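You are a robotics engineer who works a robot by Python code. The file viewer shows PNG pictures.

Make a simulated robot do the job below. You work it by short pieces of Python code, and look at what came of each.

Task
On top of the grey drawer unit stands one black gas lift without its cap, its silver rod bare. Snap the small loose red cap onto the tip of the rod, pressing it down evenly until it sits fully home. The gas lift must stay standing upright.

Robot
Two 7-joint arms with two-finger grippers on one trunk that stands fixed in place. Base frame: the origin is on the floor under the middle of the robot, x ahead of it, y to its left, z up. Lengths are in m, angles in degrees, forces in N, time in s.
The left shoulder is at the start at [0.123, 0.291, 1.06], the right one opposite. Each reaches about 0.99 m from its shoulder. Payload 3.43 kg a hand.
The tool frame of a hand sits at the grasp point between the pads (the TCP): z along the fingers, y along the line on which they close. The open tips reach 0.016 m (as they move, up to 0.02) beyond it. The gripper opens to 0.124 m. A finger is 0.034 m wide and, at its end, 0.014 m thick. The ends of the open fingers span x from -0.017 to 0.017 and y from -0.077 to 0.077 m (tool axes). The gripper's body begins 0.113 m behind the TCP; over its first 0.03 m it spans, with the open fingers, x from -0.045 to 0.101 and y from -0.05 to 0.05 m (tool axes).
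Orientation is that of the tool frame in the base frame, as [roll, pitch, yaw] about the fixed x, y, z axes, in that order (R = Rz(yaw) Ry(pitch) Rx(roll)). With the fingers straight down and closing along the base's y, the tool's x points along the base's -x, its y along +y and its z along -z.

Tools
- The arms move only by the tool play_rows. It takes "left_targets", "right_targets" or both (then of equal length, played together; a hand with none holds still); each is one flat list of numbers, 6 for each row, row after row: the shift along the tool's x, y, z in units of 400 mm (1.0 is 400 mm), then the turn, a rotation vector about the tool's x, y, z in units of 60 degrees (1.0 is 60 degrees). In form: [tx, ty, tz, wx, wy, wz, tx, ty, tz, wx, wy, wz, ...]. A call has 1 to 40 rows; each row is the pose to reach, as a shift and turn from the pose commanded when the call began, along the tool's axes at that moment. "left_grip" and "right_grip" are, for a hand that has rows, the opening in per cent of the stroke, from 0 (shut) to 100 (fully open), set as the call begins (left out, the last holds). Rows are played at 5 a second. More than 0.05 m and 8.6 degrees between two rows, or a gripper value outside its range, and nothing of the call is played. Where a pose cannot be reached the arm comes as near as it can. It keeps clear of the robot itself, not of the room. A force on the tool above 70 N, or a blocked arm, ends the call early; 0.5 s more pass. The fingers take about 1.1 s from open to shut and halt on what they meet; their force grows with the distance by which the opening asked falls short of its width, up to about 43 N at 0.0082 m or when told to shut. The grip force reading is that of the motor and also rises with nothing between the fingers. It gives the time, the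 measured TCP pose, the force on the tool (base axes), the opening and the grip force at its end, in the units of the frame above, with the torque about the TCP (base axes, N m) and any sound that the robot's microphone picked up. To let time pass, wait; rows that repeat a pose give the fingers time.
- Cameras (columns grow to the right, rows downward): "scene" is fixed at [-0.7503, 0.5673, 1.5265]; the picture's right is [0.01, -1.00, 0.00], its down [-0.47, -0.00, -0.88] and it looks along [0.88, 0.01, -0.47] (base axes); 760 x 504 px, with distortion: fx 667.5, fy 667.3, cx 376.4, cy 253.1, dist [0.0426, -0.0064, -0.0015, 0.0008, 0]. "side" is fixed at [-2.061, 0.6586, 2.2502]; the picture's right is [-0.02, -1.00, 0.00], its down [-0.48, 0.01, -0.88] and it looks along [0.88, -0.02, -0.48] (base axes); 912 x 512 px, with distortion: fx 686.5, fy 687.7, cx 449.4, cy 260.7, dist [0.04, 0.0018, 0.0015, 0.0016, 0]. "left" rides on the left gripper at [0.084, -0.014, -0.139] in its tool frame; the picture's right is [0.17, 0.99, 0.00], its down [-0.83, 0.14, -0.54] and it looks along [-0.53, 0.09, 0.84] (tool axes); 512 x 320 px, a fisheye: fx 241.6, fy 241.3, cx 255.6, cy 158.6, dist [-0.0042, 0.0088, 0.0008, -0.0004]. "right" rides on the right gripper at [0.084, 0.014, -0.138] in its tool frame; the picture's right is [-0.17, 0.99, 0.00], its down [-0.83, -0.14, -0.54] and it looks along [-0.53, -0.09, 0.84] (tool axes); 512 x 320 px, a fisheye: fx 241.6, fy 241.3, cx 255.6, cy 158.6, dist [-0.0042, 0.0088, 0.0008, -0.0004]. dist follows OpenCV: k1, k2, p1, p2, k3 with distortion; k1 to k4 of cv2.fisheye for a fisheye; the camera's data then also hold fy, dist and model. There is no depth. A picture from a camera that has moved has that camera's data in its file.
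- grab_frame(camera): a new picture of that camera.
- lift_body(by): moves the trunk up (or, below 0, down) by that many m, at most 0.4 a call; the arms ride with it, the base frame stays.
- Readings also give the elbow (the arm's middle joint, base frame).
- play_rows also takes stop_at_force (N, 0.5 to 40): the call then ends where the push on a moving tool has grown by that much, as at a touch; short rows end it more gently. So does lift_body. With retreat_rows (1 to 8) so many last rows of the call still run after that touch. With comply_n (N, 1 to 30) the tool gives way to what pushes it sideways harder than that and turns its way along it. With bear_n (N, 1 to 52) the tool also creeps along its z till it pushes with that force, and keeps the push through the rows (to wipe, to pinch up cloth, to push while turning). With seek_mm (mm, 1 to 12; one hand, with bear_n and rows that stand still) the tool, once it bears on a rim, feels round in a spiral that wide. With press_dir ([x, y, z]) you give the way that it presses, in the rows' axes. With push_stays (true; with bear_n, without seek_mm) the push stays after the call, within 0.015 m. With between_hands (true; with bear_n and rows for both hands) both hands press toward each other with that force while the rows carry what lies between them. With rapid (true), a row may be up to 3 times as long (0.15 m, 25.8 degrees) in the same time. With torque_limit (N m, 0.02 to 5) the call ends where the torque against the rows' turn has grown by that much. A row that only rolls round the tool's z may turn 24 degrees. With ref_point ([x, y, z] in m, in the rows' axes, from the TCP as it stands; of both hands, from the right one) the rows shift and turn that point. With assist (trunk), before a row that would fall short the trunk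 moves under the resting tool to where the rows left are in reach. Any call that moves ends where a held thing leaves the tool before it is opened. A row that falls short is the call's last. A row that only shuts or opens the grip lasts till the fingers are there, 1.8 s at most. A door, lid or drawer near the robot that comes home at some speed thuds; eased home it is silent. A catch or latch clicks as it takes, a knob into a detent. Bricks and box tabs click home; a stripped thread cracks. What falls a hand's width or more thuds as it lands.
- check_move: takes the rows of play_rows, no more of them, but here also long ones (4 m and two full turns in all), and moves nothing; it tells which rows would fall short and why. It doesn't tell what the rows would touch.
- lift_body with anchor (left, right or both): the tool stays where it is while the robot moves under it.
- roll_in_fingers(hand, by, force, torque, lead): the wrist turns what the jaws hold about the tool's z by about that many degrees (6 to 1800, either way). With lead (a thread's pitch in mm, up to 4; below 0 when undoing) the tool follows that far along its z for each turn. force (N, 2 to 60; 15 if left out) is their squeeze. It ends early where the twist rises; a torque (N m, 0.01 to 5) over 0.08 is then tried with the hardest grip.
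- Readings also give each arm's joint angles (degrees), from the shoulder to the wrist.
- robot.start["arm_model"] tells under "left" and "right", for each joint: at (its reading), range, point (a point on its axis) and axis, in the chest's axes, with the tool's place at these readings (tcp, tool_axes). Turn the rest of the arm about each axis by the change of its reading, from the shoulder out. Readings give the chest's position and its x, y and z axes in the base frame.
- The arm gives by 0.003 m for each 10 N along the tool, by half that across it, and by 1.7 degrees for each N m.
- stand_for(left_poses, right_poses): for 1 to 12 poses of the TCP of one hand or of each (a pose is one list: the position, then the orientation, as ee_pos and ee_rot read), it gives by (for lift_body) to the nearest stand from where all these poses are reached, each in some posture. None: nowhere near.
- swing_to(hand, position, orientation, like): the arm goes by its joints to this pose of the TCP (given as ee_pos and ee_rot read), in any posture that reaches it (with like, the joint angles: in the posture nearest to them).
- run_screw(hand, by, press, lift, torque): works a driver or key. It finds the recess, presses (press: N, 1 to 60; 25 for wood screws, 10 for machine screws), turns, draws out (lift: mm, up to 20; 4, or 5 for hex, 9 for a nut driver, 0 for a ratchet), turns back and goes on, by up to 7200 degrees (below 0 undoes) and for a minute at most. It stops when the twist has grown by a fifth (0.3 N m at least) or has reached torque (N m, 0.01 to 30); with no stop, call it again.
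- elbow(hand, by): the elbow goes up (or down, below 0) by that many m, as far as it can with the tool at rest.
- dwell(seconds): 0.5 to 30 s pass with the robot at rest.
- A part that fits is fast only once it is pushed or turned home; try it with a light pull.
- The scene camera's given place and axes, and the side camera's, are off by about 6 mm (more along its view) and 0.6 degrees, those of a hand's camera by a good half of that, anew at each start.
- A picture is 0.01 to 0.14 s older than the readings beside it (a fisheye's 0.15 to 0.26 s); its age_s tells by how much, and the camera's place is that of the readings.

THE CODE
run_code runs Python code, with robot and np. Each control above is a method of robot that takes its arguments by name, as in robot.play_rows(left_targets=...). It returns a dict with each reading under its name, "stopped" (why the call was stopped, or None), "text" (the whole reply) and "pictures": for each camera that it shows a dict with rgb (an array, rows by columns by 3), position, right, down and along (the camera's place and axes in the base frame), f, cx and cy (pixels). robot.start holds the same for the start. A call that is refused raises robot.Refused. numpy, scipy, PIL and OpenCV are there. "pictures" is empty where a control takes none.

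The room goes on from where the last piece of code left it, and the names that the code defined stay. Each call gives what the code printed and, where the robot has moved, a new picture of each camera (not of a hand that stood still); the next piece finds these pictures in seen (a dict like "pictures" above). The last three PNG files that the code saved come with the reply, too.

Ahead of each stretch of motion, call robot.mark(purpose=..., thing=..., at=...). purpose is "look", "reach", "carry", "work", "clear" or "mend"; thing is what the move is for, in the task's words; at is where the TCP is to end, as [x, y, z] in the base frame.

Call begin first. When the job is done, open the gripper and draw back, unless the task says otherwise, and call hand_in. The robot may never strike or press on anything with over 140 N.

Request:
begin()

```text
The code runs in /workdir/runs/start0.
t: 0.0
left_ee_pos: [0.4112, 0.5783, 1.0633]
left_ee_rot: [-179.9, 0.0, -180.0]
left_ft_force: [0.6, -0.1, 0.0]
left_moment: [-0.01, -0.04, 0.01]
left_width: 0.1241
left_grip_force: 0.0
left_joint angles: [46.6, 139.8, -0.5, 103.7, -83.6, 49.8, 103.3]
left_elbow: [0.1214, 0.5394, 1.3538]
right_ee_pos: [0.4292, 0.0592, 0.9901]
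right_ee_rot: [179.9, 0.0, 179.9]
right_ft_force: [-0.5, -0.5, -1.1]
right_moment: [0.02, 0.02, -0.01]
right_width: 0.1239
right_grip_force: 0.0
right_joint angles: [168.9, -4.4, -85.9, 98.7, -83.6, 38.4, -163.3]
right_elbow: [0.4162, -0.2279, 1.302]
trunk travel left (down, up): [-0.211, 0.379]
chest position: [0.1079, -0.0008, 1.073]
chest axes: [[0.7669, 0.0, -0.6417], [0.0, 1.0, 0.0], [0.6417, 0.0, 0.7669]]
at 0 s; pictures: scene, right, left, side
```

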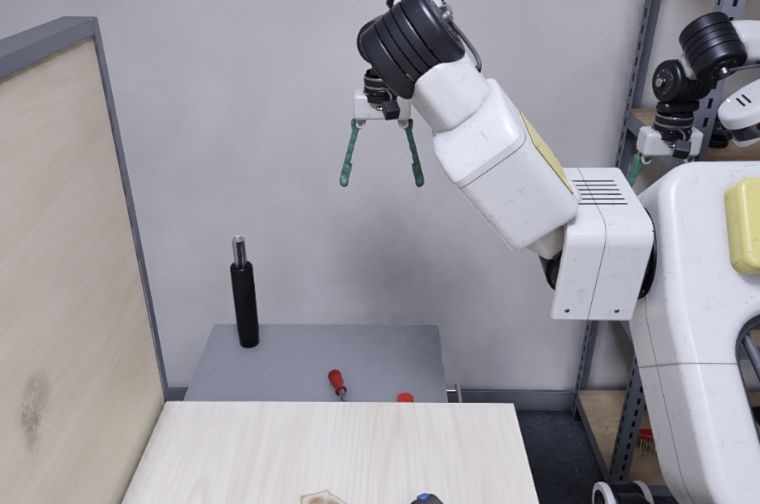

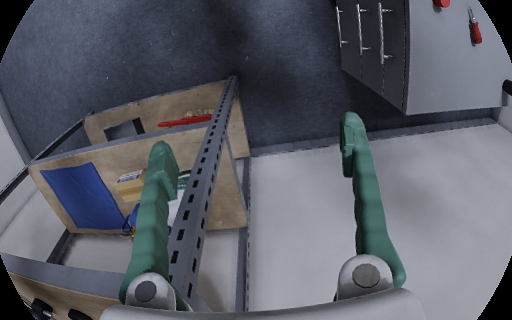

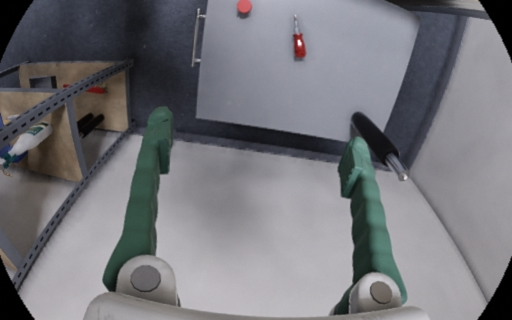

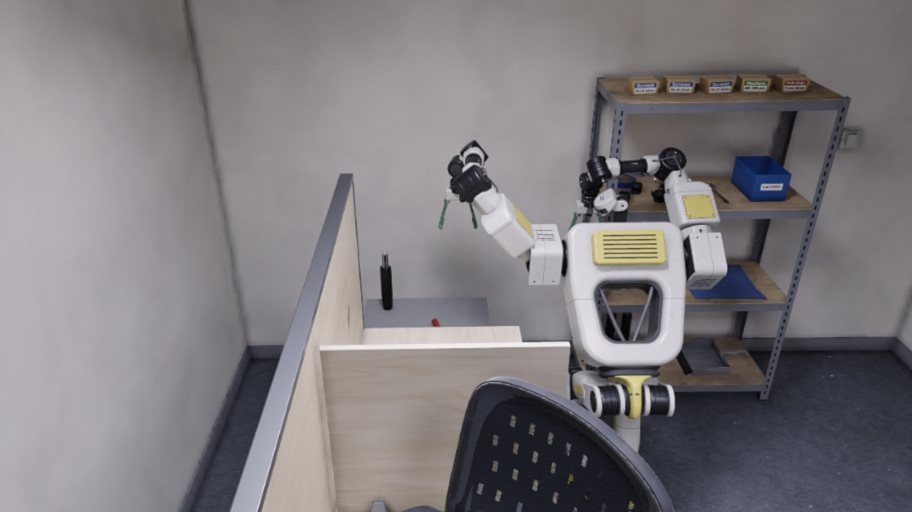

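```python
import cv2, PIL.Image as I
print(robot.start.keys())
P0=robot.start['pictures']
for k,p in P0.items():
    print(k,{a:b for a,b in p.items() if a!='rgb'})
print(robot.start['arm_model'])
def crop(p,box,s,name):
    rgb=p['rgb'] if isinstance(p,dict) else p
    im=I.fromarray(np.asarray(rgb).astype(np.uint8)).crop(box)
    im=im.resize((im.width*s,im.height*s),I.BICUBIC); im.save(name)
crop(P0['scene'],(170,220,470,420),4,'a.png')
crop(P0['left'],(180,0,440,200),4,'b.png')
crop(P0['right'],(352,0,512,130),6,'c.png')
```

```text
dict_keys(['stopped', 'text', 't', 'left_ee_pos', 'left_ee_rot', 'left_ft_force', 'left_moment', 'left_width', 'left_grip_force', 'left_joint angles', 'left_elbow', 'right_ee_pos', 'right_ee_rot', 'right_ft_force', 'right_moment', 'right_width', 'right_grip_force', 'right_joint angles', 'right_elbow', 'trunk travel left (down, up)', 'chest position', 'chest axes', 'pictures', 'arm_model'])
scene {'position': array([-0.7503,  0.5673,  1.5265]), 'right': array([ 0.0095, -1.    ,  0.    ]), 'down': array([-0.4675, -0.0045, -0.884 ]), 'along': array([ 0.8839,  0.0084, -0.4675]), 'f': 667.5, 'cx': 376.4, 'cy': 253.1, 'fy': 667.3, 'dist': array([ 0.0426, -0.0064, -0.0015,  0.0008,  0.    ]), 'model': 'radial', 'age_s': 0.05}
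right {'position': array([0.3453, 0.0732, 1.1286]), 'right': array([ 1.665e-01,  9.860e-01, -2.000e-04]), 'down': array([ 0.8309, -0.1403,  0.5386]), 'along': array([ 0.531 , -0.0899, -0.8425]), 'f': 241.6, 'cx': 255.6, 'cy': 158.6, 'fy': 241.3, 'dist': array([-0.0042,  0.0088,  0.0008, -0.0004]), 'model': 'fisheye', 'age_s': 0.201}
left {'position': array([0.3275, 0.5654, 1.2023]), 'right': array([-1.650e-01,  9.863e-01,  7.000e-04]), 'down': array([0.8295, 0.1383, 0.5412]), 'along': array([ 0.5337,  0.0899, -0.8409]), 'f': 241.6, 'cx': 255.6, 'cy': 158.6, 'fy': 241.3, 'dist': array([-0.0042,  0.0088,  0.0008, -0.0004]), 'model': 'fisheye', 'age_s': 0.179}
side {'position': array([-2.061 ,  0.6586,  2.2502]), 'right': array([-0.0246, -0.9997,  0.    ]), 'down': array([-0.4761,  0.0117, -0.8793]), 'along': array([ 0.879 , -0.0217, -0.4763]), 'f': 686.5, 'cx': 449.4, 'cy': 260.7, 'fy': 687.7, 'dist': array([0.04  , 0.0018, 0.0015, 0.0016, 0.    ]), 'model': 'radial', 'age_s': 0.106}
{'left': {'at': [46.64, 139.83, -0.47, 103.71, -83.65, 49.8, 103.31], 'range': [[-66.0, 170.0], [-23.0, 147.0], [-147.0, 147.0], [2.0, 144.0], [-84.0, 84.0], [-115.0, 115.0], [-172.0, 172.0]], 'point': [[0.02, 0.2161, 0.0], [0.02, 0.291, 0.0], [-0.0441, 0.3654, 0.0606], [-0.1716, 0.5394, 0.2251], [0.0369, 0.5192, 0.406], [0.081, 0.5789, 0.3753], [0.1163, 0.5788, 0.3332]], 'axis': [[0.0, -1.0, 0.0], [0.6866, 0.0, 0.727], [0.5555, -0.6451, -0.5246], [0.4634, 0.7641, -0.4488], [0.3761, -0.6282, -0.6811], [-0.7462, 0.2305, -0.6245], [-0.6418, 0.0001, 0.7669]], 'slides': [False, False, False, False, False, False, False], 'tcp': [0.2383, 0.5788, 0.1875], 'tool_axes': [[-0.7669, 0.0002, -0.6418], [0.0003, 1.0, 0.0], [0.6418, -0.0001, -0.7669]]}, 'right': {'at': [168.93, -4.38, -85.88, 98.67, -83.65,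 38.44, -163.29], 'range': [[-66.0, 170.0], [-23.0, 147.0], [-147.0, 147.0], [2.0, 144.0], [-84.0, 84.0], [-115.0, 115.0], [-172.0, 172.0]], 'point': [[0.02, -0.216, 0.0], [0.02, -0.291, 0.0], [0.0421, -0.2822, 0.113], [0.0909, -0.2297, 0.3746], [0.0655, 0.0447, 0.3482], [0.1425, 0.0591, 0.3307], [0.1778, 0.0591, 0.2885]], 'axis': [[0.0, -1.0, 0.0], [0.9814, 0.0, -0.192], [0.1915, 0.0764, 0.9785], [-0.9778, -0.0717, 0.1969], [0.1764, 0.2254, 0.9582], [-0.2206, 0.9577, -0.1847], [0.6417, -0.0001, -0.7669]], 'slides': [False, False, False, False, False, False, False], 'tcp': [0.2997, 0.059, 0.1428], 'tool_axes': [[-0.7669, -0.0003, -0.6417], [-0.0002, 1.0, -0.0002], [0.6417, -0.0001, -0.7669]]}}
at 0 s; pictures: a.png, b.png, c.png
```

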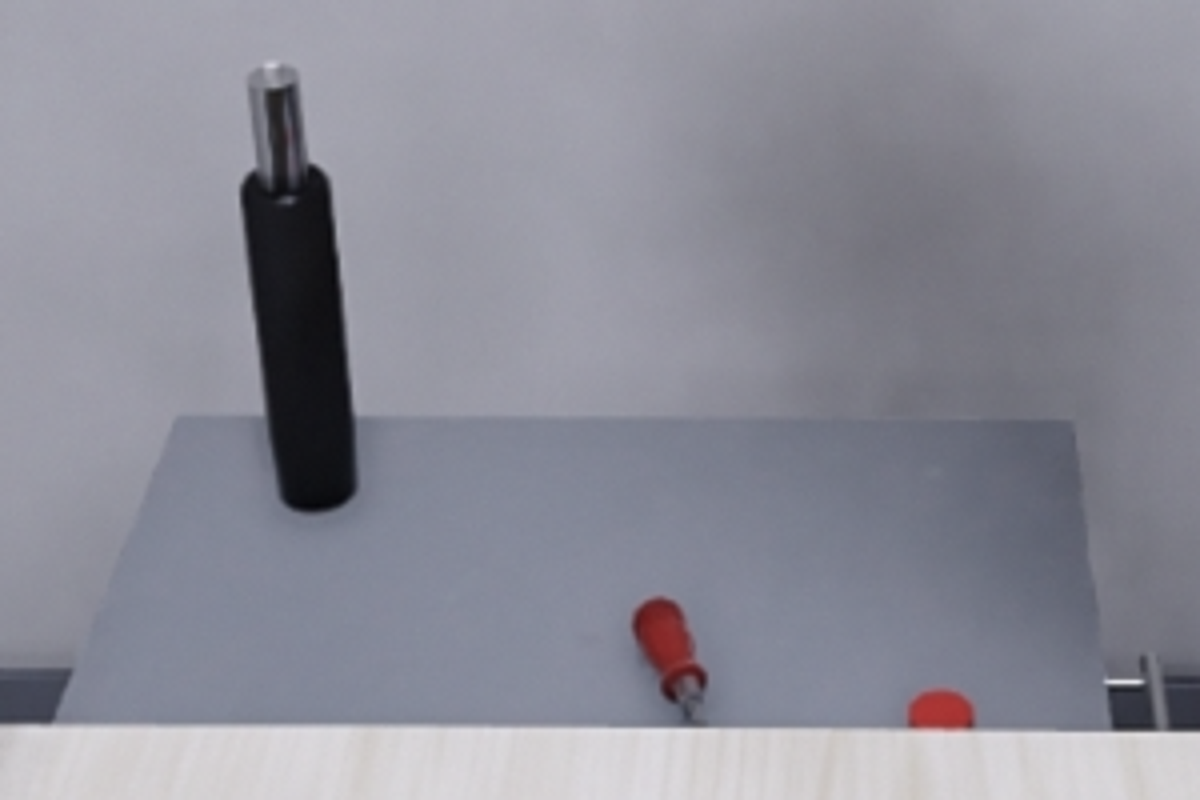

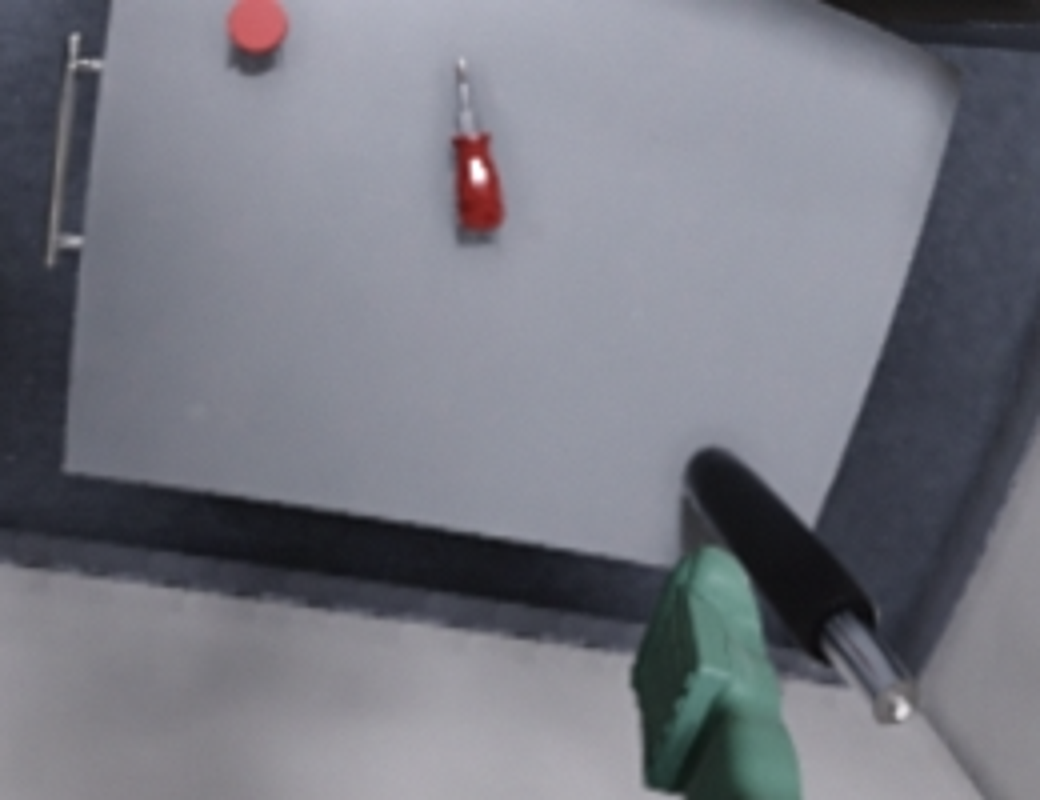

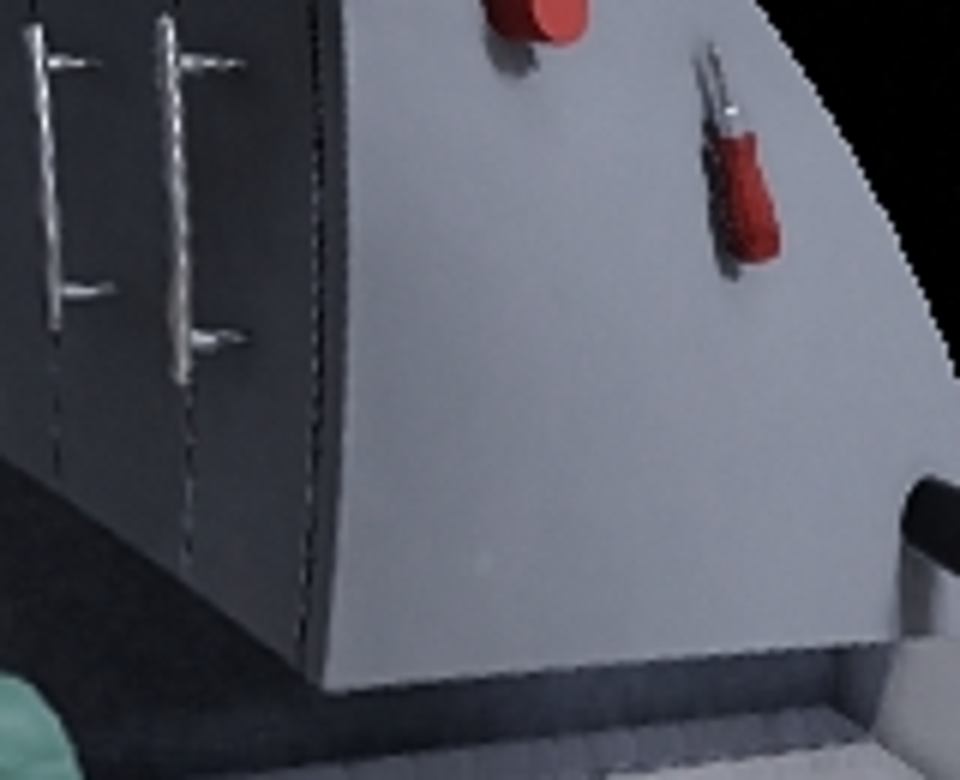

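```python
from scipy.spatial.transform import Rotation as Rot
def Kof(p): return np.array([[p['f'],0,p['cx']],[0,p['fy'],p['cy']],[0,0,1.]])
def Rof(p): return np.stack([p['right'],p['down'],p['along']],1)
def ray(p,u,v):
    pt=np.array([[[u,v]]],float)
    if p['model']=='fisheye':
        x=(u-p['cx'])/p['f'];y=(v-p['cy'])/p['fy'];td=np.hypot(x,y);k=p['dist'];t=td
        for i in range(20): t=td/(1+k[0]*t**2+k[1]*t**4+k[2]*t**6+k[3]*t**8)
        d=np.array([np.sin(t)*x/td,np.sin(t)*y/td,np.cos(t)])
    else:
        n=cv2.undistortPoints(pt,Kof(p),np.array(p['dist']))[0,0]; d=np.array([n[0],n[1],1])
    d=Rof(p)@d
    return np.array(p['position']),d/np.linalg.norm(d)
def proj(p,X):
    X=np.atleast_2d(X); c=(X-p['position'])@Rof(p)
    if p['model']=='fisheye':
        r=np.hypot(c[:,0],c[:,1]);t=np.arctan2(r,c[:,2]);k=p['dist'];td=t*(1+k[0]*t**2+k[1]*t**4+k[2]*t**6+k[3]*t**8)
        return np.stack([p['cx']+p['f']*td*c[:,0]/r,p['cy']+p['fy']*td*c[:,1]/r],1)
    return cv2.projectPoints(c,np.zeros(3),np.zeros(3),Kof(p),np.array(p['dist']))[0][:,0]
def tri(rs):
    A=np.zeros((3,3));b=np.zeros(3)
    for o,d in rs:
        M=np.eye(3)-np.outer(d,d);A+=M;b+=M@o
    X=np.linalg.solve(A,b)
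    return X.round(4),[round(float(np.linalg.norm(np.cross(X-o,d))),4) for o,d in rs]
def onz(r,z): o,d=r; return o+d*(z-o[2])/d[2]
S=lambda x,y: ray(P0['scene'],170+x/4-.5,220+y/4-.5)
L=lambda x,y: ray(P0['left'],180+x/4-.5,y/4-.5)
Rr=lambda x,y: ray(P0['right'],352+x/6-.5,y/6-.5)
print('rod top',tri([S(273,75),L(894,703)]), tri([S(273,75),L(894,703),ray(P0['side'],384.5,254)]))
print('cap top',tri([S(941,709),L(258,24),Rr(560,5)]))
print('corner far right',tri([S(1073,421),L(63,471),Rr(325,690)]))
print('screwdriver handle',tri([S(684,680),L(472,138),Rr(737,137)]))
for z in (0.58,0.6):
  print(z,'base',onz(S(318,487),z),onz(L(715,478),z),'corners',onz(S(176,416),z),onz(S(1073,421),z),onz(L(958,72),z))
for z in (0.72,0.74,0.76):
  print('desk',onz(ray(P0['scene'],166,402),z),onz(ray(P0['scene'],514,404),z))
crop(P0['side'],(320,160,560,380),4,'a.png')
crop(P0['left'],(0,0,512,320),2,'b.png')
crop(P0['scene'],(215,225,275,285),14,'c.png')
```

```text
rod top (array([0.516 , 0.8739, 0.8911]), [0.0003, 0.0003]) (array([0.5144, 0.8719, 0.8918]), [0.0014, 0.0015, 0.0023])
cap top (array([0.3005, 0.5258, 0.6389]), [0.0072, 0.01, 0.0051])
corner far right (array([0.6056, 0.436 , 0.6055]), [0.0081, 0.0095, 0.0039])
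screwdriver handle (array([0.3438, 0.6576, 0.6216]), [0.0064, 0.0096, 0.0058])
0.58 base [0.57895155 0.88877861 0.58      ] [0.53475934 0.90866689 0.58      ] corners [0.6548645 0.991851  0.58     ] [0.65434434 0.42606834 0.58      ] [0.18476666 1.00451594 0.58      ]
0.6 base [0.55086383 0.88198561 0.6       ] [0.52809827 0.89763469 0.6       ] corners [0.6251727  0.98288003 0.6       ] [0.62466353 0.42905263 0.6       ] [0.18935395 0.99040326 0.6       ]
desk [0.19351434 0.9573998  0.72      ] [0.19362661 0.32788195 0.72      ]
desk [0.17010915 0.9477259  0.74      ] [0.17021863 0.33381916 0.74      ]
desk [0.14670396 0.93805201 0.76      ] [0.14681066 0.33975637 0.76      ]
at 0 s; pictures: a.png, b.png, c.png
```

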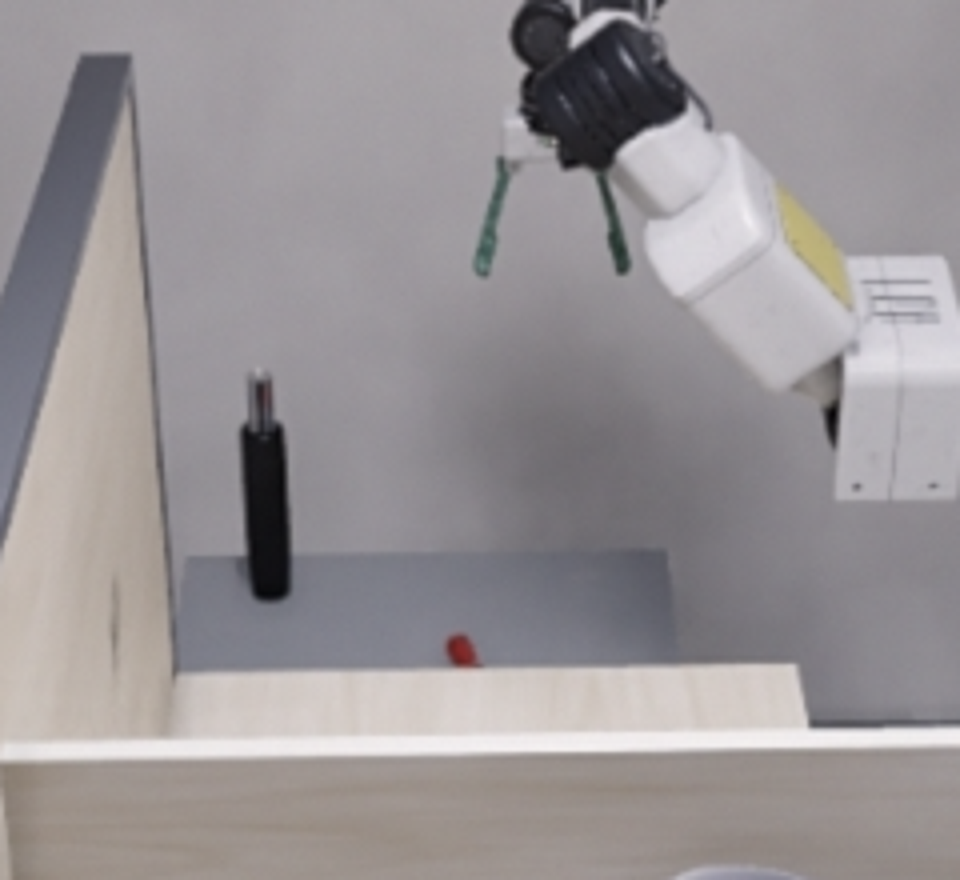

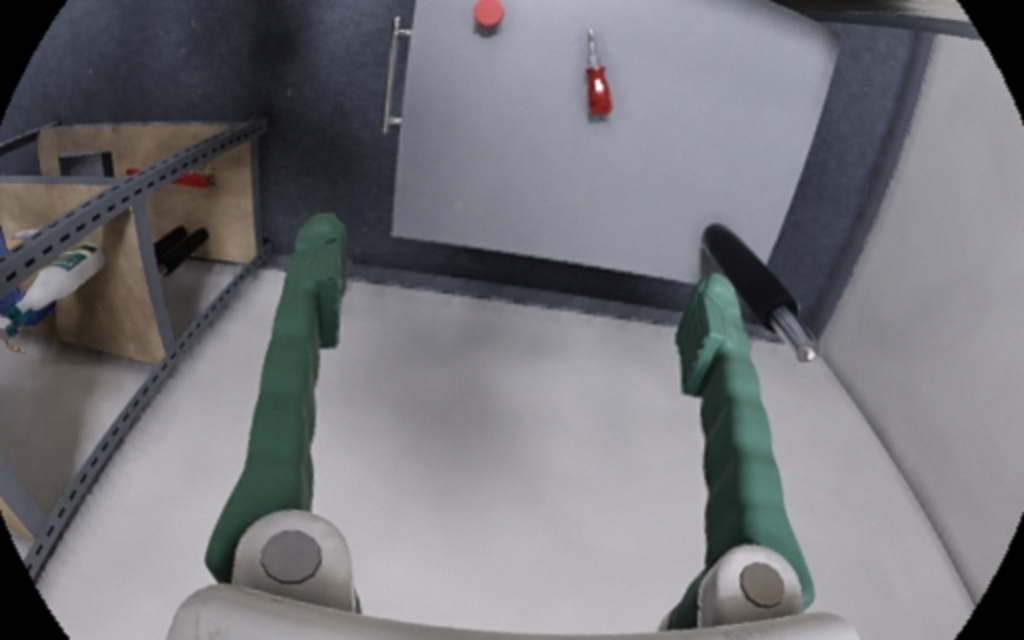

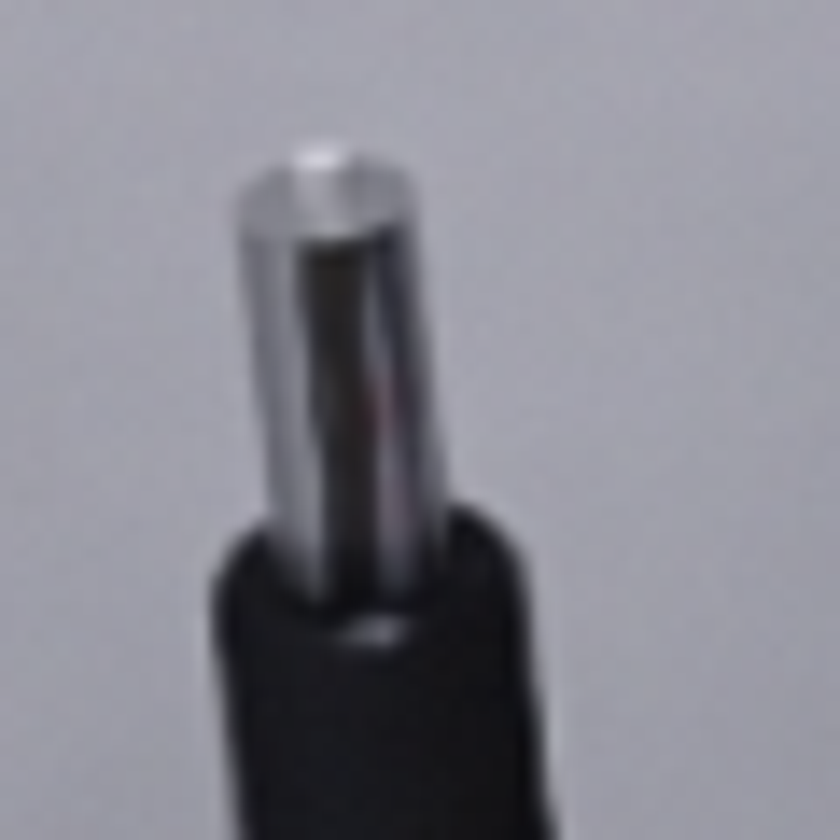

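```python
Sd=lambda x,y: ray(P0['side'],320+x/4-.5,160+y/4-.5)
print('desk corner R',tri([ray(P0['scene'],514,403.5),Sd(797,663)]))
print('desk corner L',tri([ray(P0['scene'],166,401.5),Sd(176,673)]))
print('partition top',tri([ray(P0['scene'],97,16),Sd(131,55)]))
print('unit corner L',tri([S(176,416),Sd(187,556)]), tri([S(1073,421),Sd(667,550)]))
print('cap L+R',tri([L(258,24),Rr(560,5)]), 'S+L', tri([S(941,709),L(258,24)]))
print('corner L+R',tri([L(63,471),Rr(325,690)]),'S+L',tri([S(1073,421),L(63,471)]))
def Rm(rpy): return Rot.from_euler('xyz',rpy,degrees=True).as_matrix()
def down(yaw): return Rm([180,0,180+yaw])
def rows_for(p0,R0,poses):
    out=[]
    for p,R in poses:
        out+=list(R0.T@(np.array(p)-p0)/0.4)+list(np.degrees(Rot.from_matrix(R0.T@R).as_rotvec())/60)
    return [float(x) for x in out]
p0=np.array(robot.start['left_ee_pos']);R0=Rm(robot.start['left_ee_rot'])
for yaw in (0,30,60,90,-45):
    R=down(yaw)
    poses=[([0.30,0.52,0.75],R),([0.30,0.52,0.635],R),([0.32,0.55,0.8],R),([0.45,0.78,0.96],R),([0.515,0.873,0.95],R),([0.515,0.873,0.885],R)]
    r=robot.check_move(left_targets=rows_for(p0,R0,poses))
    print(yaw,r['text'])
```

```text
desk corner R (array([0.134 , 0.3407, 0.7741]), [0.0031, 0.0031])
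desk corner L (array([0.1327, 0.9324, 0.7742]), [0.001, 0.001])
partition top (array([0.1655, 0.9384, 1.3889]), [0.0009, 0.0009])
unit corner L (array([0.5687, 0.9658, 0.6382]), [0.0001, 0.0001]) (array([0.5884, 0.4296, 0.6252]), [0.0032, 0.0032])
cap L+R (array([0.298 , 0.5341, 0.6224]), [0.0025, 0.0025]) S+L (array([0.2969, 0.528 , 0.6475]), [0.0074, 0.0074])
corner L+R (array([0.6103, 0.4417, 0.5896]), [0.0018, 0.0018]) S+L (array([0.5973, 0.4394, 0.6165]), [0.0078, 0.0078])
0 every row is in reach
30 every row is in reach
60 left hand would fall short: row 1, 2, 3, 4 (row 1: joint 7 at its end (1 is at the shoulder); short by 0.092 m and 17.0 degrees; another posture of the arm reaches the last pose; with assist the robot looks for a place from which the rows are in reach)
90 left hand would fall short: row 1, 2, 3, 4 (row 1: joint 5, 7 at its end (1 is at the shoulder); short by 0.159 m and 42.0 degrees; another posture of the arm reaches the last pose; with assist the robot looks for a place from which the rows are in reach)
-45 every row is in reach
at 0 s; pictures: scene, side
```

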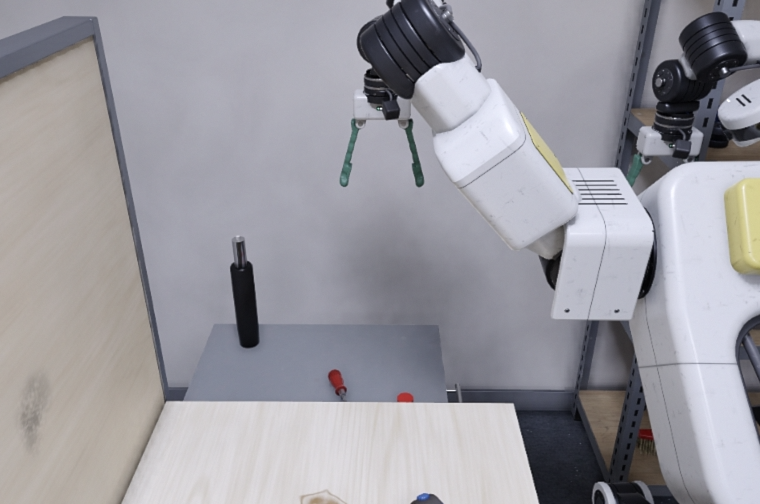

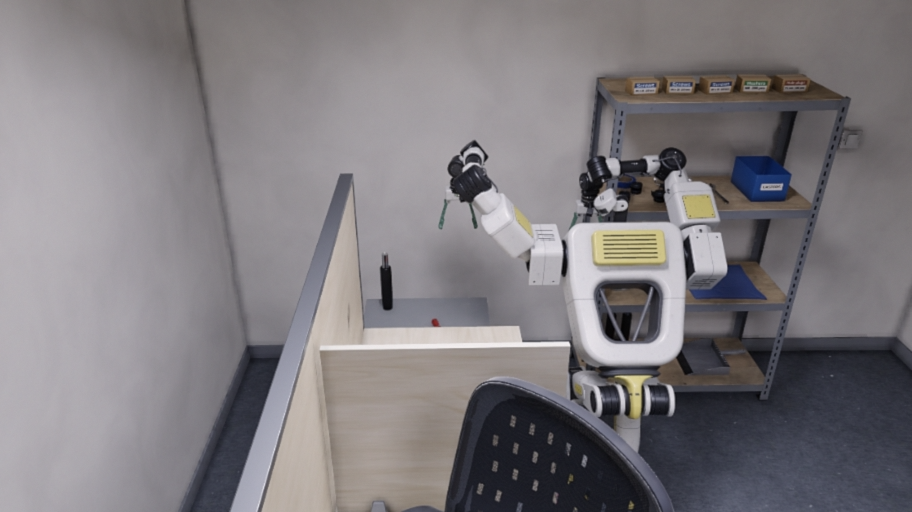

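```python
from scipy.optimize import least_squares
crop(P0['left'],(352,0,512,70),7,'a.png')
# partition edge: vertical line seen by left and scene
def vline(rs):
    return tri([(np.array([o[0],o[1],0]),np.array([d[0],d[1],0])/np.hypot(d[0],d[1])) for o,d in rs])
print(vline([ray(P0['left'],455,13),ray(P0['scene'],97,16)]),vline([ray(P0['left'],430,11),ray(P0['scene'],167,398)]))
AM=robot.start['arm_model']['left']
Cp=np.array(robot.start['chest position']);Ca=np.array(robot.start['chest axes']).T
def fk(q):
    T=np.eye(4);pts=[]
    for i in range(7):
        pt=np.array(AM['point'][i]);ax=np.array(AM['axis'][i])
        pts.append(Cp+Ca@(T[:3,:3]@pt+T[:3,3]))
        R=Rot.from_rotvec(ax*np.radians(q[i]-AM['at'][i])).as_matrix()
        M=np.eye(4);M[:3,:3]=R;M[:3,3]=pt-R@pt;T=T@M
    return Cp+Ca@(T[:3,:3]@np.array(AM['tcp'])+T[:3,3]),Ca@T[:3,:3]@np.array(AM['tool_axes']).T,pts
print(fk(AM['at'])[:2])
rg=np.array(AM['range'])
def ik(p,R,q0):
    def f(q):
        a,b,_=fk(q);return np.r_[(a-p)*1000,np.degrees(Rot.from_matrix(b.T@R).as_rotvec())*5,(q-q0)*0.01]
    s=least_squares(f,np.clip(q0,rg[:,0]+.01,rg[:,1]-.01),bounds=(rg[:,0],rg[:,1]));return s.x,np.abs(s.fun[:6]).max()
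for yaw in (0,-40):
    q=np.array(AM['at'])
    for s in np.linspace(0,1,9)[1:]:
        q,e=ik(p0+(np.array([.3,.53,.63])-p0)*s,down(yaw*s),q)
    print(yaw,q.round(),round(e,2),fk(q)[2][3].round(3),fk(q)[2][4].round(3))
```

```text
(array([0.1829, 0.9461, 0.    ]), [0.0, 0.0]) (array([0.1825, 0.9498, 0.    ]), [0.0, 0.0])
(array([0.41097102, 0.578     , 1.06387664]), array([[-9.9997867e-01,  2.3007000e-04,  7.6690000e-05],
       [ 2.0000000e-04,  1.0000000e+00, -1.0000000e-04],
       [-7.6690000e-05, -1.9251000e-04, -9.9997867e-01]]))
0 [ 53. 102. -51. 133. -53. -15. 121.] 0.0 [0.13  0.671 1.122] [0.311 0.548 0.953]
-40 [ 52. 103. -51. 133. -52. -15.  81.] 0.0 [0.131 0.671 1.123] [0.311 0.548 0.953]
at 0 s; pictures: a.png
```

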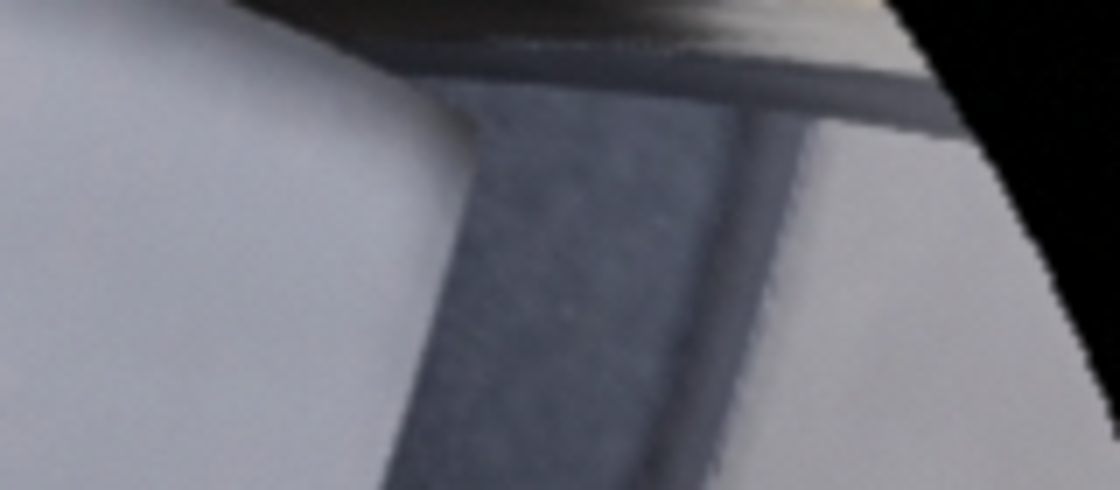

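```python
from scipy.spatial.transform import Slerp
cmd={'p':p0.copy(),'R':R0.copy()}
LOG=[]
def ease(n): 
    t=np.arange(1,n+1)/n; return (1-np.cos(np.pi*t))/2
def show(r):
    print({k:r[k] for k in r if k.startswith('left_') or k in('t','stopped','chest position')})
def play(poses,grip=None,**kw):
    a=dict(left_targets=rows_for(cmd['p'],cmd['R'],poses),**kw)
    if grip is not None: a['left_grip']=grip
    r=robot.play_rows(**a); LOG.append(r)
    cmd['p'],cmd['R']=np.array(poses[-1][0],float),poses[-1][1]
    print(r['text']); return r
def line(p,R,n):
    sl=Slerp([0,1],Rot.from_matrix([cmd['R'],R]))
    return [(cmd['p']+(np.array(p)-cmd['p'])*s,sl(min(s,1)).as_matrix()) for s in ease(n)]
RG=down(14)
tgt=[0.299,0.531,0.715]
ps=line(tgt,RG,14)
print(robot.check_move(left_targets=rows_for(cmd['p'],cmd['R'],ps))['text'])
robot.mark(purpose='reach',thing='red cap',at=tgt)
r=play(ps,grip=55)
```

```text
every row is in reach
t: 3.2
left_ee_pos: [0.3015, 0.5298, 0.7157]
left_ee_rot: [-179.9, 0.0, -166.2]
left_ft_force: [-0.1, 0.0, 1.0]
left_moment: [-0.01, -0.03, 0.02]
left_width: 0.0676
left_grip_force: 0.0
left_joint angles: [60.1, 112.6, -45.8, 140.1, -58.5, -3.3, 140.2]
left_elbow: [0.1025, 0.6528, 1.19]
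right_ee_pos: [0.4292, 0.0593, 0.9901]
right_ee_rot: [179.9, 0.0, 179.9]
right_ft_force: [0.1, 1.1, -0.3]
right_moment: [-0.05, 0.01, 0.01]
right_width: 0.1239
right_grip_force: 0.1
right_joint angles: [169.0, -4.4, -85.8, 98.7, -83.7, 38.5, -163.3]
right_elbow: [0.4176, -0.2289, 1.3011]
left joints allow a turn about the tool's z of: [310.0, -30.0]
trunk travel left (down, up): [-0.211, 0.379]
chest position: [0.108, -0.0008, 1.0726]
chest axes: [[0.7667, 0.0, -0.642], [0.0, 1.0, 0.0], [0.642, 0.0, 0.7667]]
at 3 s; pictures: scene, left, side
```

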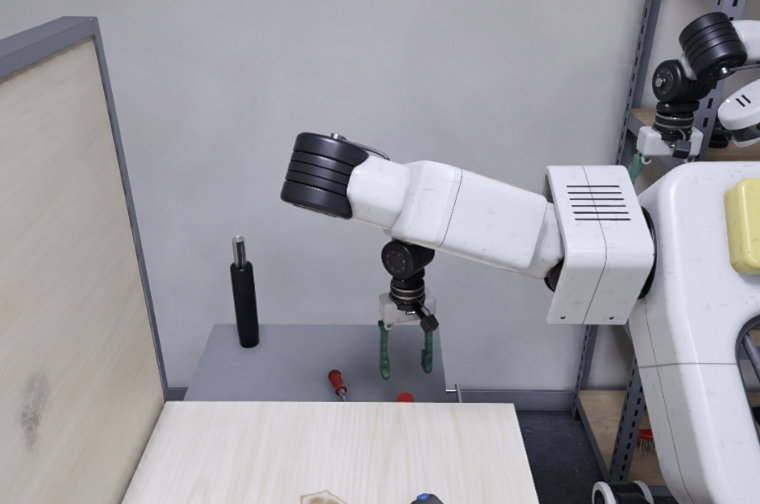

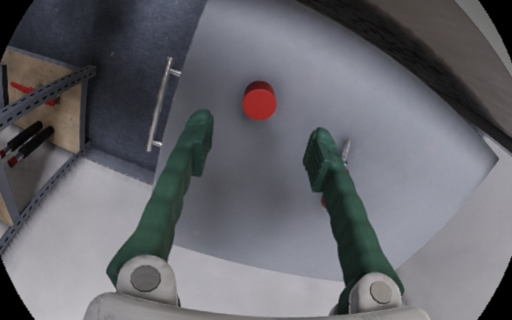

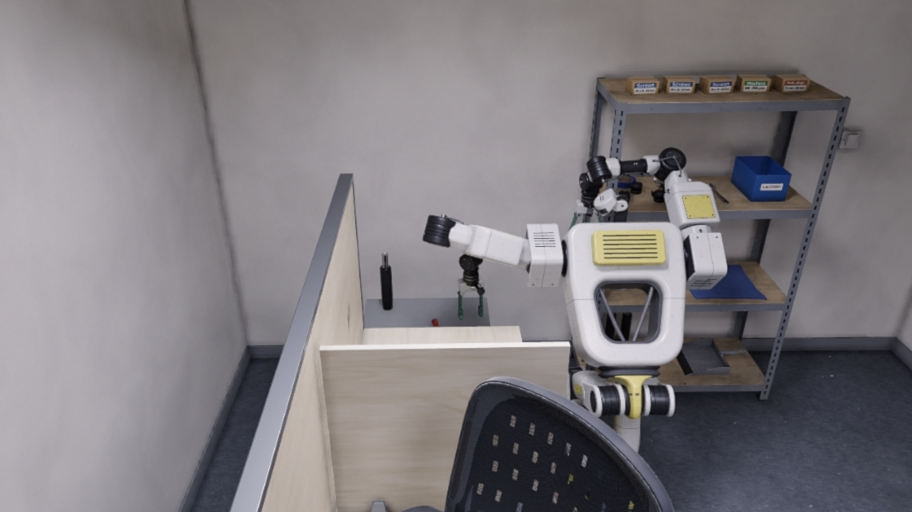

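```python
def avg(cam,n=4):
    fs=[robot.grab_frame(camera=cam) for i in range(n)]
    p=dict(fs[-1]['pictures'][cam]);p['rgb']=np.mean([f['pictures'][cam]['rgb'] for f in fs],0);return p,fs[-1]
L1,rr=avg('left');S1,_=avg('scene')
print(rr['text']);print({a:b for a,b in L1.items() if a!='rgb'})
crop(L1,(225,65,295,135),12,'a.png')
crop(L1,(0,0,512,320),3,'b.png')
crop(S1,(360,320,470,410),9,'c.png')
```

```text
taken
{'position': array([0.2217, 0.4963, 0.8547]), 'right': array([-0.3966,  0.918 , -0.0023]), 'down': array([0.7736, 0.3356, 0.5375]), 'along': array([ 0.4942,  0.2114, -0.8432]), 'f': 241.6, 'cx': 255.6, 'cy': 158.6, 'fy': 241.3, 'dist': array([-0.0042,  0.0088,  0.0008, -0.0004]), 'model': 'fisheye', 'age_s': 0.175}
at 3 s; pictures: a.png, b.png, c.png
```

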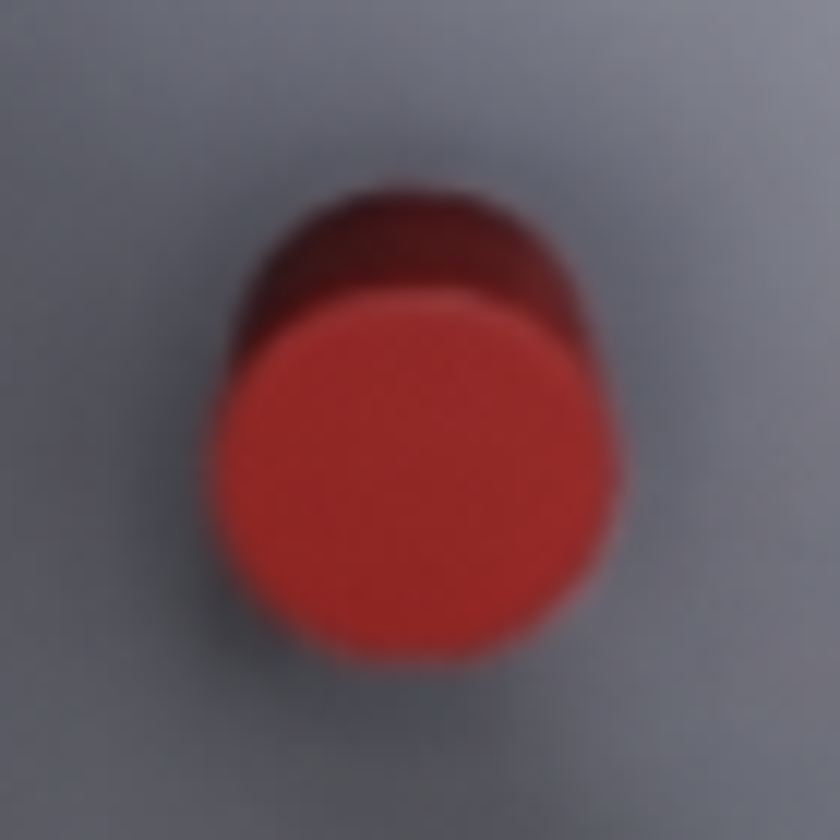

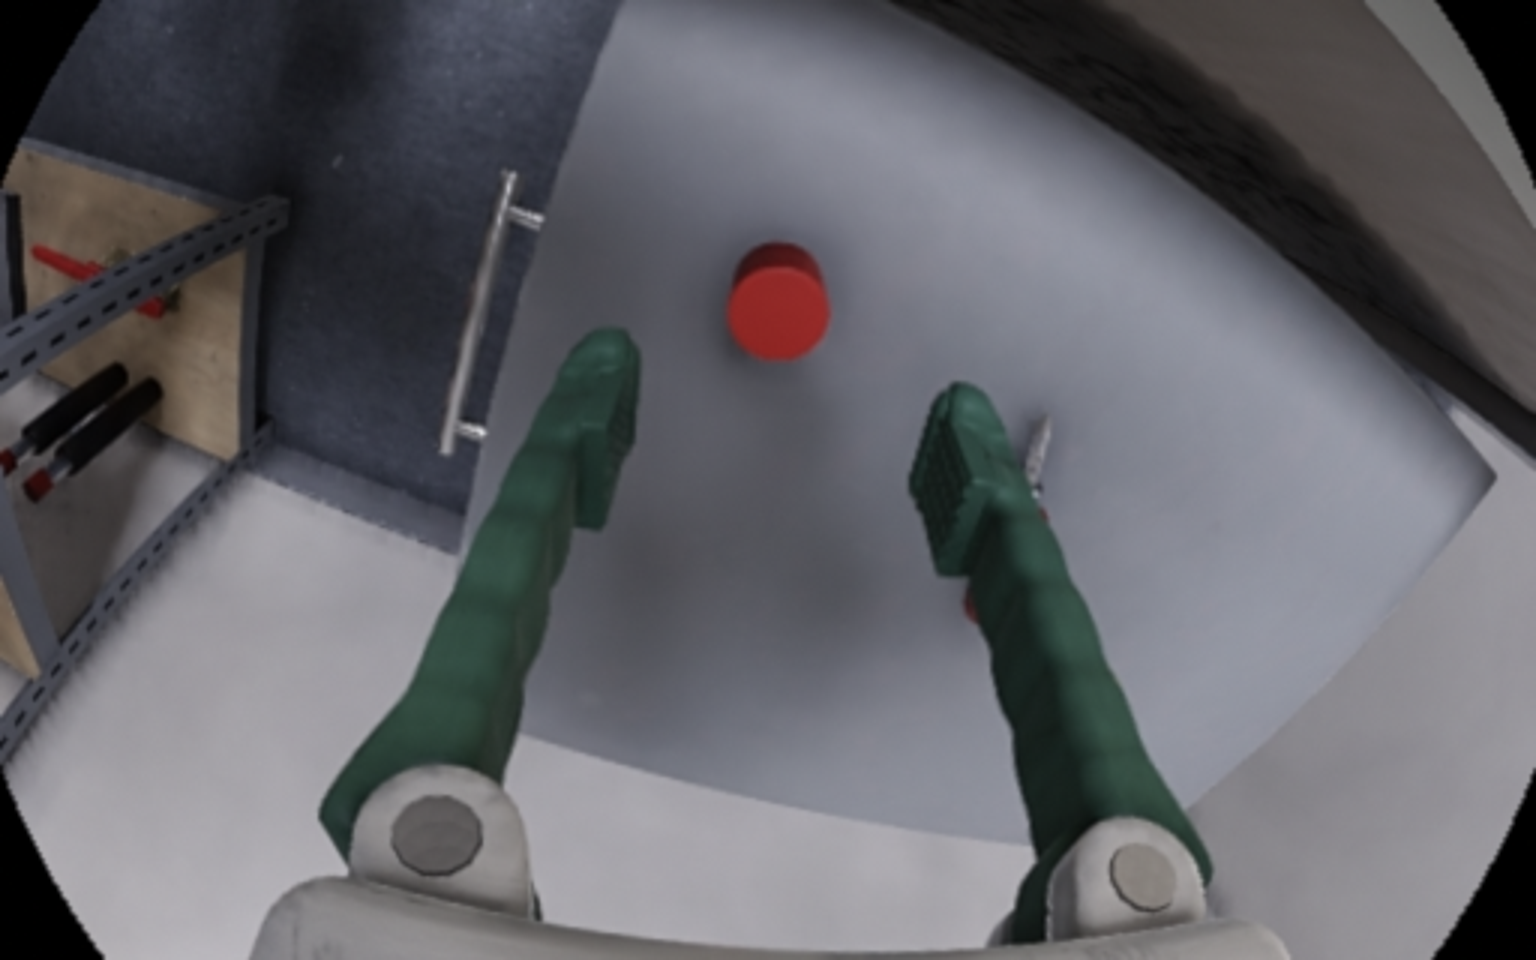

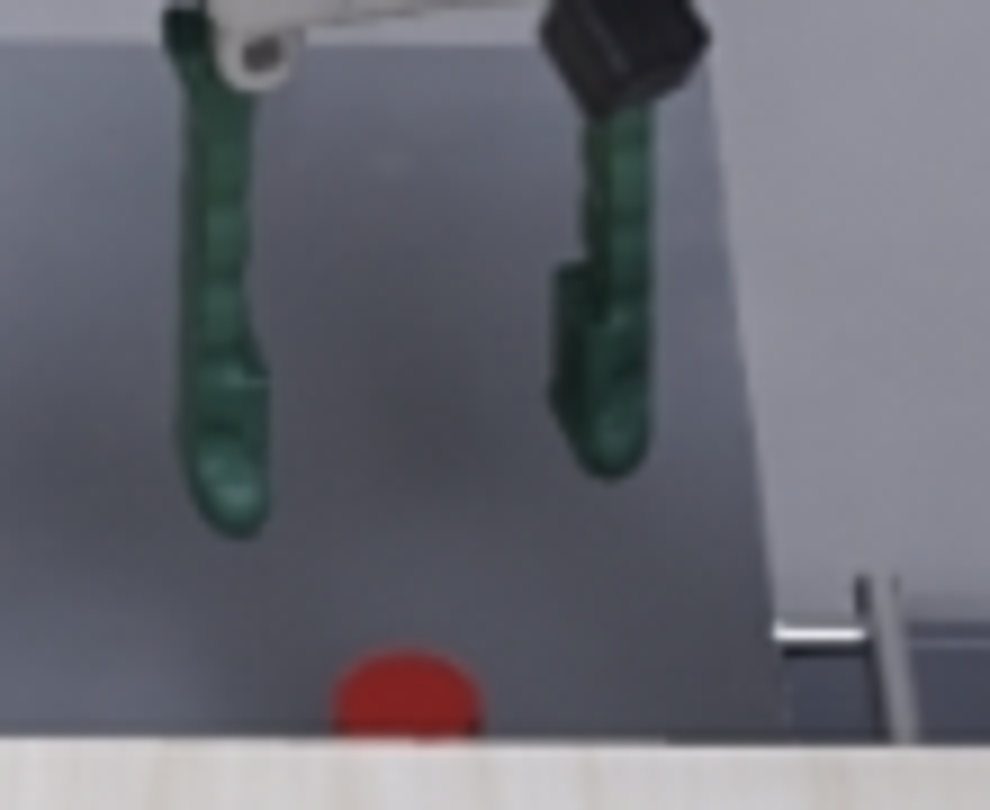

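```python
A1=lambda x,y: (225+x/12-.5,65+y/12-.5)
B1=lambda x,y: (x/3-.5,y/3-.5)
sS=lambda x,y:(170+x/4-.5,220+y/4-.5); sL=lambda x,y:(180+x/4-.5,y/4-.5); sR=lambda x,y:(352+x/6-.5,y/6-.5); sD=lambda x,y:(320+x/4-.5,160+y/4-.5)
print('cap L0+L1',tri([L(258,24),ray(L1,*A1(416,476))]))
print('tip L0+L1',tri([L(461,58),ray(L1,*B1(1046,414))]))
print('corner L0+L1',tri([L(960,74),ray(L1,*B1(1497,477))]))
print('handle L0+L1',tri([L(76,33),ray(L1,*B1(511,171))]),tri([L(50,266),ray(L1,*B1(446,453))]))
views={'S':('scene',P0['scene']),'D':('side',P0['side']),'R':('right',P0['right']),'L0':('left',P0['left']),'L1':('left',L1)}
obs={'cap':{'S':sS(941,709),'L0':sL(258,24),'R':sR(560,5),'L1':A1(416,476)},
 'rod':{'S':sS(273,77),'L0':sL(894,703),'D':sD(260,378)},
 'cfr':{'S':sS(1073,421),'L0':sL(63,471),'R':sR(325,690),'D':sD(667,550)},
 'cfl':{'S':sS(176,416),'D':sD(187,556)},
 'tip':{'L0':sL(461,58),'L1':B1(1046,414),'R':sR(710,42)},
 'cnl':{'L0':sL(960,74),'L1':B1(1497,477)},
 'h1':{'L0':sL(76,33),'L1':B1(511,171),'R':sR(165,17)},
 'h2':{'L0':sL(50,266),'L1':B1(446,453),'R':sR(182,383),'S':sS(1150,655)},
 'spot':{'L0':sL(197,409),'R':sR(484,562),'S':sS(934,472)},
 'neck':{'S':sS(684,680),'L0':sL(472,138),'R':sR(737,137)}}
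def adj(p,e):
    q=dict(p);R=Rof(p);q['position']=p['position']+R@e[:3];R2=R@Rot.from_rotvec(e[3:]).as_matrix()
    q['right'],q['down'],q['along']=R2.T;return q
cams=['scene','side','right','left'];sig={'scene':(.006,.6),'side':(.006,.6),'right':(.003,.35),'left':(.003,.35)}
def BA():
    names=list(obs);X0=[tri([ray(views[v][1],*uv) for v,uv in obs[n].items()])[0] for n in names]
    def f(x):
        E={c:x[6*i:6*i+6] for i,c in enumerate(cams)};X=dict(zip(names,x[24:].reshape(-1,3)));res=[]
        V={v:adj(p,E[c]) for v,(c,p) in views.items()}
        for n in names:
            for v,uv in obs[n].items(): res+=list((proj(V[v],X[n])[0]-uv)/0.5)
        for c in cams: res+=list(E[c][:3]/sig[c][0]*1.3)+list(np.degrees(E[c][3:])/sig[c][1]*1.3)
        for n in('cfl','cnl','spot'): res.append((X[n][2]-X['cfr'][2])/0.001)
        return np.array(res)
    s=least_squares(f,np.r_[np.zeros(24),np.ravel(X0)],x_scale=0.01)
    E={c:s.x[6*i:6*i+6] for i,c in enumerate(cams)};X=dict(zip(names,s.x[24:].reshape(-1,3)))
    sd=np.sqrt(np.diag(np.linalg.inv(s.jac.T@s.jac)))
    for c in cams: print(c,(E[c][:3]*1000).round(1),np.degrees(E[c][3:]).round(2))
    for i,n in enumerate(names): print(n,X[n].round(4),(sd[24+3*i:27+3*i]*1000).round(1))
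    print('cost',s.cost,np.abs(s.fun).max());return E,X
E,X=BA()
La=adj(L1,E['left']);c=X['cap']
print('dia',np.linalg.norm(onz(ray(La,*A1(209,472)),c[2])-onz(ray(La,*A1(622,472)),c[2])))
nt=onz(ray(La,*A1(414,287)),c[2])
for h in(.02,.025,.03,.035): print(h,onz(ray(La,*A1(410,183)),c[2]-h)-nt)
```

```text
cap L0+L1 (array([0.296 , 0.533 , 0.6217]), [0.0011, 0.0011])
tip L0+L1 (array([0.2943, 0.6525, 0.6034]), [0.0016, 0.0016])
corner L0+L1 (array([0.1864, 0.9959, 0.5962]), [0.0027, 0.0027])
handle L0+L1 (array([0.3089, 0.4047, 0.5215]), [0.0029, 0.0029]) (array([0.4804, 0.4038, 0.5146]), [0.0016, 0.0016])
scene [-2.3  3.4 -2.1] [-0.34 -0.22  0.08]
side [-0.5 -0.1 -1.6] [-0.27 -0.27  0.08]
right [-0.2 -0.4 -1.2] [ 0.07  0.14 -0.17]
left [-2.5  2.8  2.3] [ 0.23 -0.27 -0.31]
cap [0.2977 0.528  0.6308] [2.  2.  2.5]
rod [0.5288 0.8868 0.8704] [3.3 3.2 3.3]
cfr [0.6065 0.4387 0.5969] [2.4 2.4 2.7]
cfl [0.6069 0.9887 0.597 ] [5.3 3.2 2.9]
tip [0.2975 0.6455 0.6075] [2.1 2.5 3. ]
cnl [0.1886 0.9859 0.5965] [2.9 3.7 2.7]
h1 [0.3132 0.3979 0.5186] [2.  2.  3.3]
h2 [0.4825 0.3995 0.5168] [2.4 2.2 3. ]
spot [0.5494 0.525  0.5972] [2.4 2.4 2.7]
neck [0.3419 0.6612 0.6124] [2.3 2.3 2.7]
cost 16.04207316150405 1.7902996593588796
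dia 0.03349798355062119
0.02 [-0.0033307  -0.00175535 -0.02      ]
0.025 [-0.00223206 -0.00125867 -0.025     ]
0.03 [-0.00113342 -0.00076198 -0.03      ]
0.035 [-3.47792881e-05 -2.65291603e-04 -3.50000000e-02]
at 3 s; pictures: none, as the robot has not moved
```

```python
cmd['p']=np.array([0.3012,0.5300,0.7156])
tgt=[0.2977,0.5283,0.626]
robot.mark(purpose='reach',thing='red cap',at=tgt)
r=play(line(tgt,RG,7))
L2,_=avg('left');S2,_=avg('scene')
crop(L2,(180,80,340,220),6,'a.png')
```

```text
t: 5.1
left_ee_pos: [0.2956, 0.531, 0.6276]
left_ee_rot: [-179.9, 0.0, -166.2]
left_ft_force: [-0.4, -0.4, 0.0]
left_moment: [0.03, 0.02, 0.06]
left_width: 0.0676
left_grip_force: 0.0
left_joint angles: [54.4, 102.6, -53.9, 133.3, -51.9, -15.5, 134.1]
left_elbow: [0.1278, 0.6706, 1.1238]
right_ee_pos: [0.4291, 0.0592, 0.9901]
right_ee_rot: [179.9, 0.0, 179.9]
right_ft_force: [-0.2, -0.6, 0.4]
right_moment: [-0.01, 0.01, 0.0]
right_width: 0.1239
right_grip_force: 0.1
right_joint angles: [169.0, -4.4, -85.8, 98.7, -83.7, 38.5, -163.3]
right_elbow: [0.4176, -0.2289, 1.3011]
left joints allow a turn about the tool's z of: [300.0, -30.0]
trunk travel left (down, up): [-0.211, 0.379]
chest position: [0.1079, -0.0008, 1.0727]
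chest axes: [[0.7668, 0.0, -0.6419], [0.0, 1.0, 0.0], [0.6419, 0.0, 0.7668]]
at 5 s; pictures: scene, left, side, a.png
```

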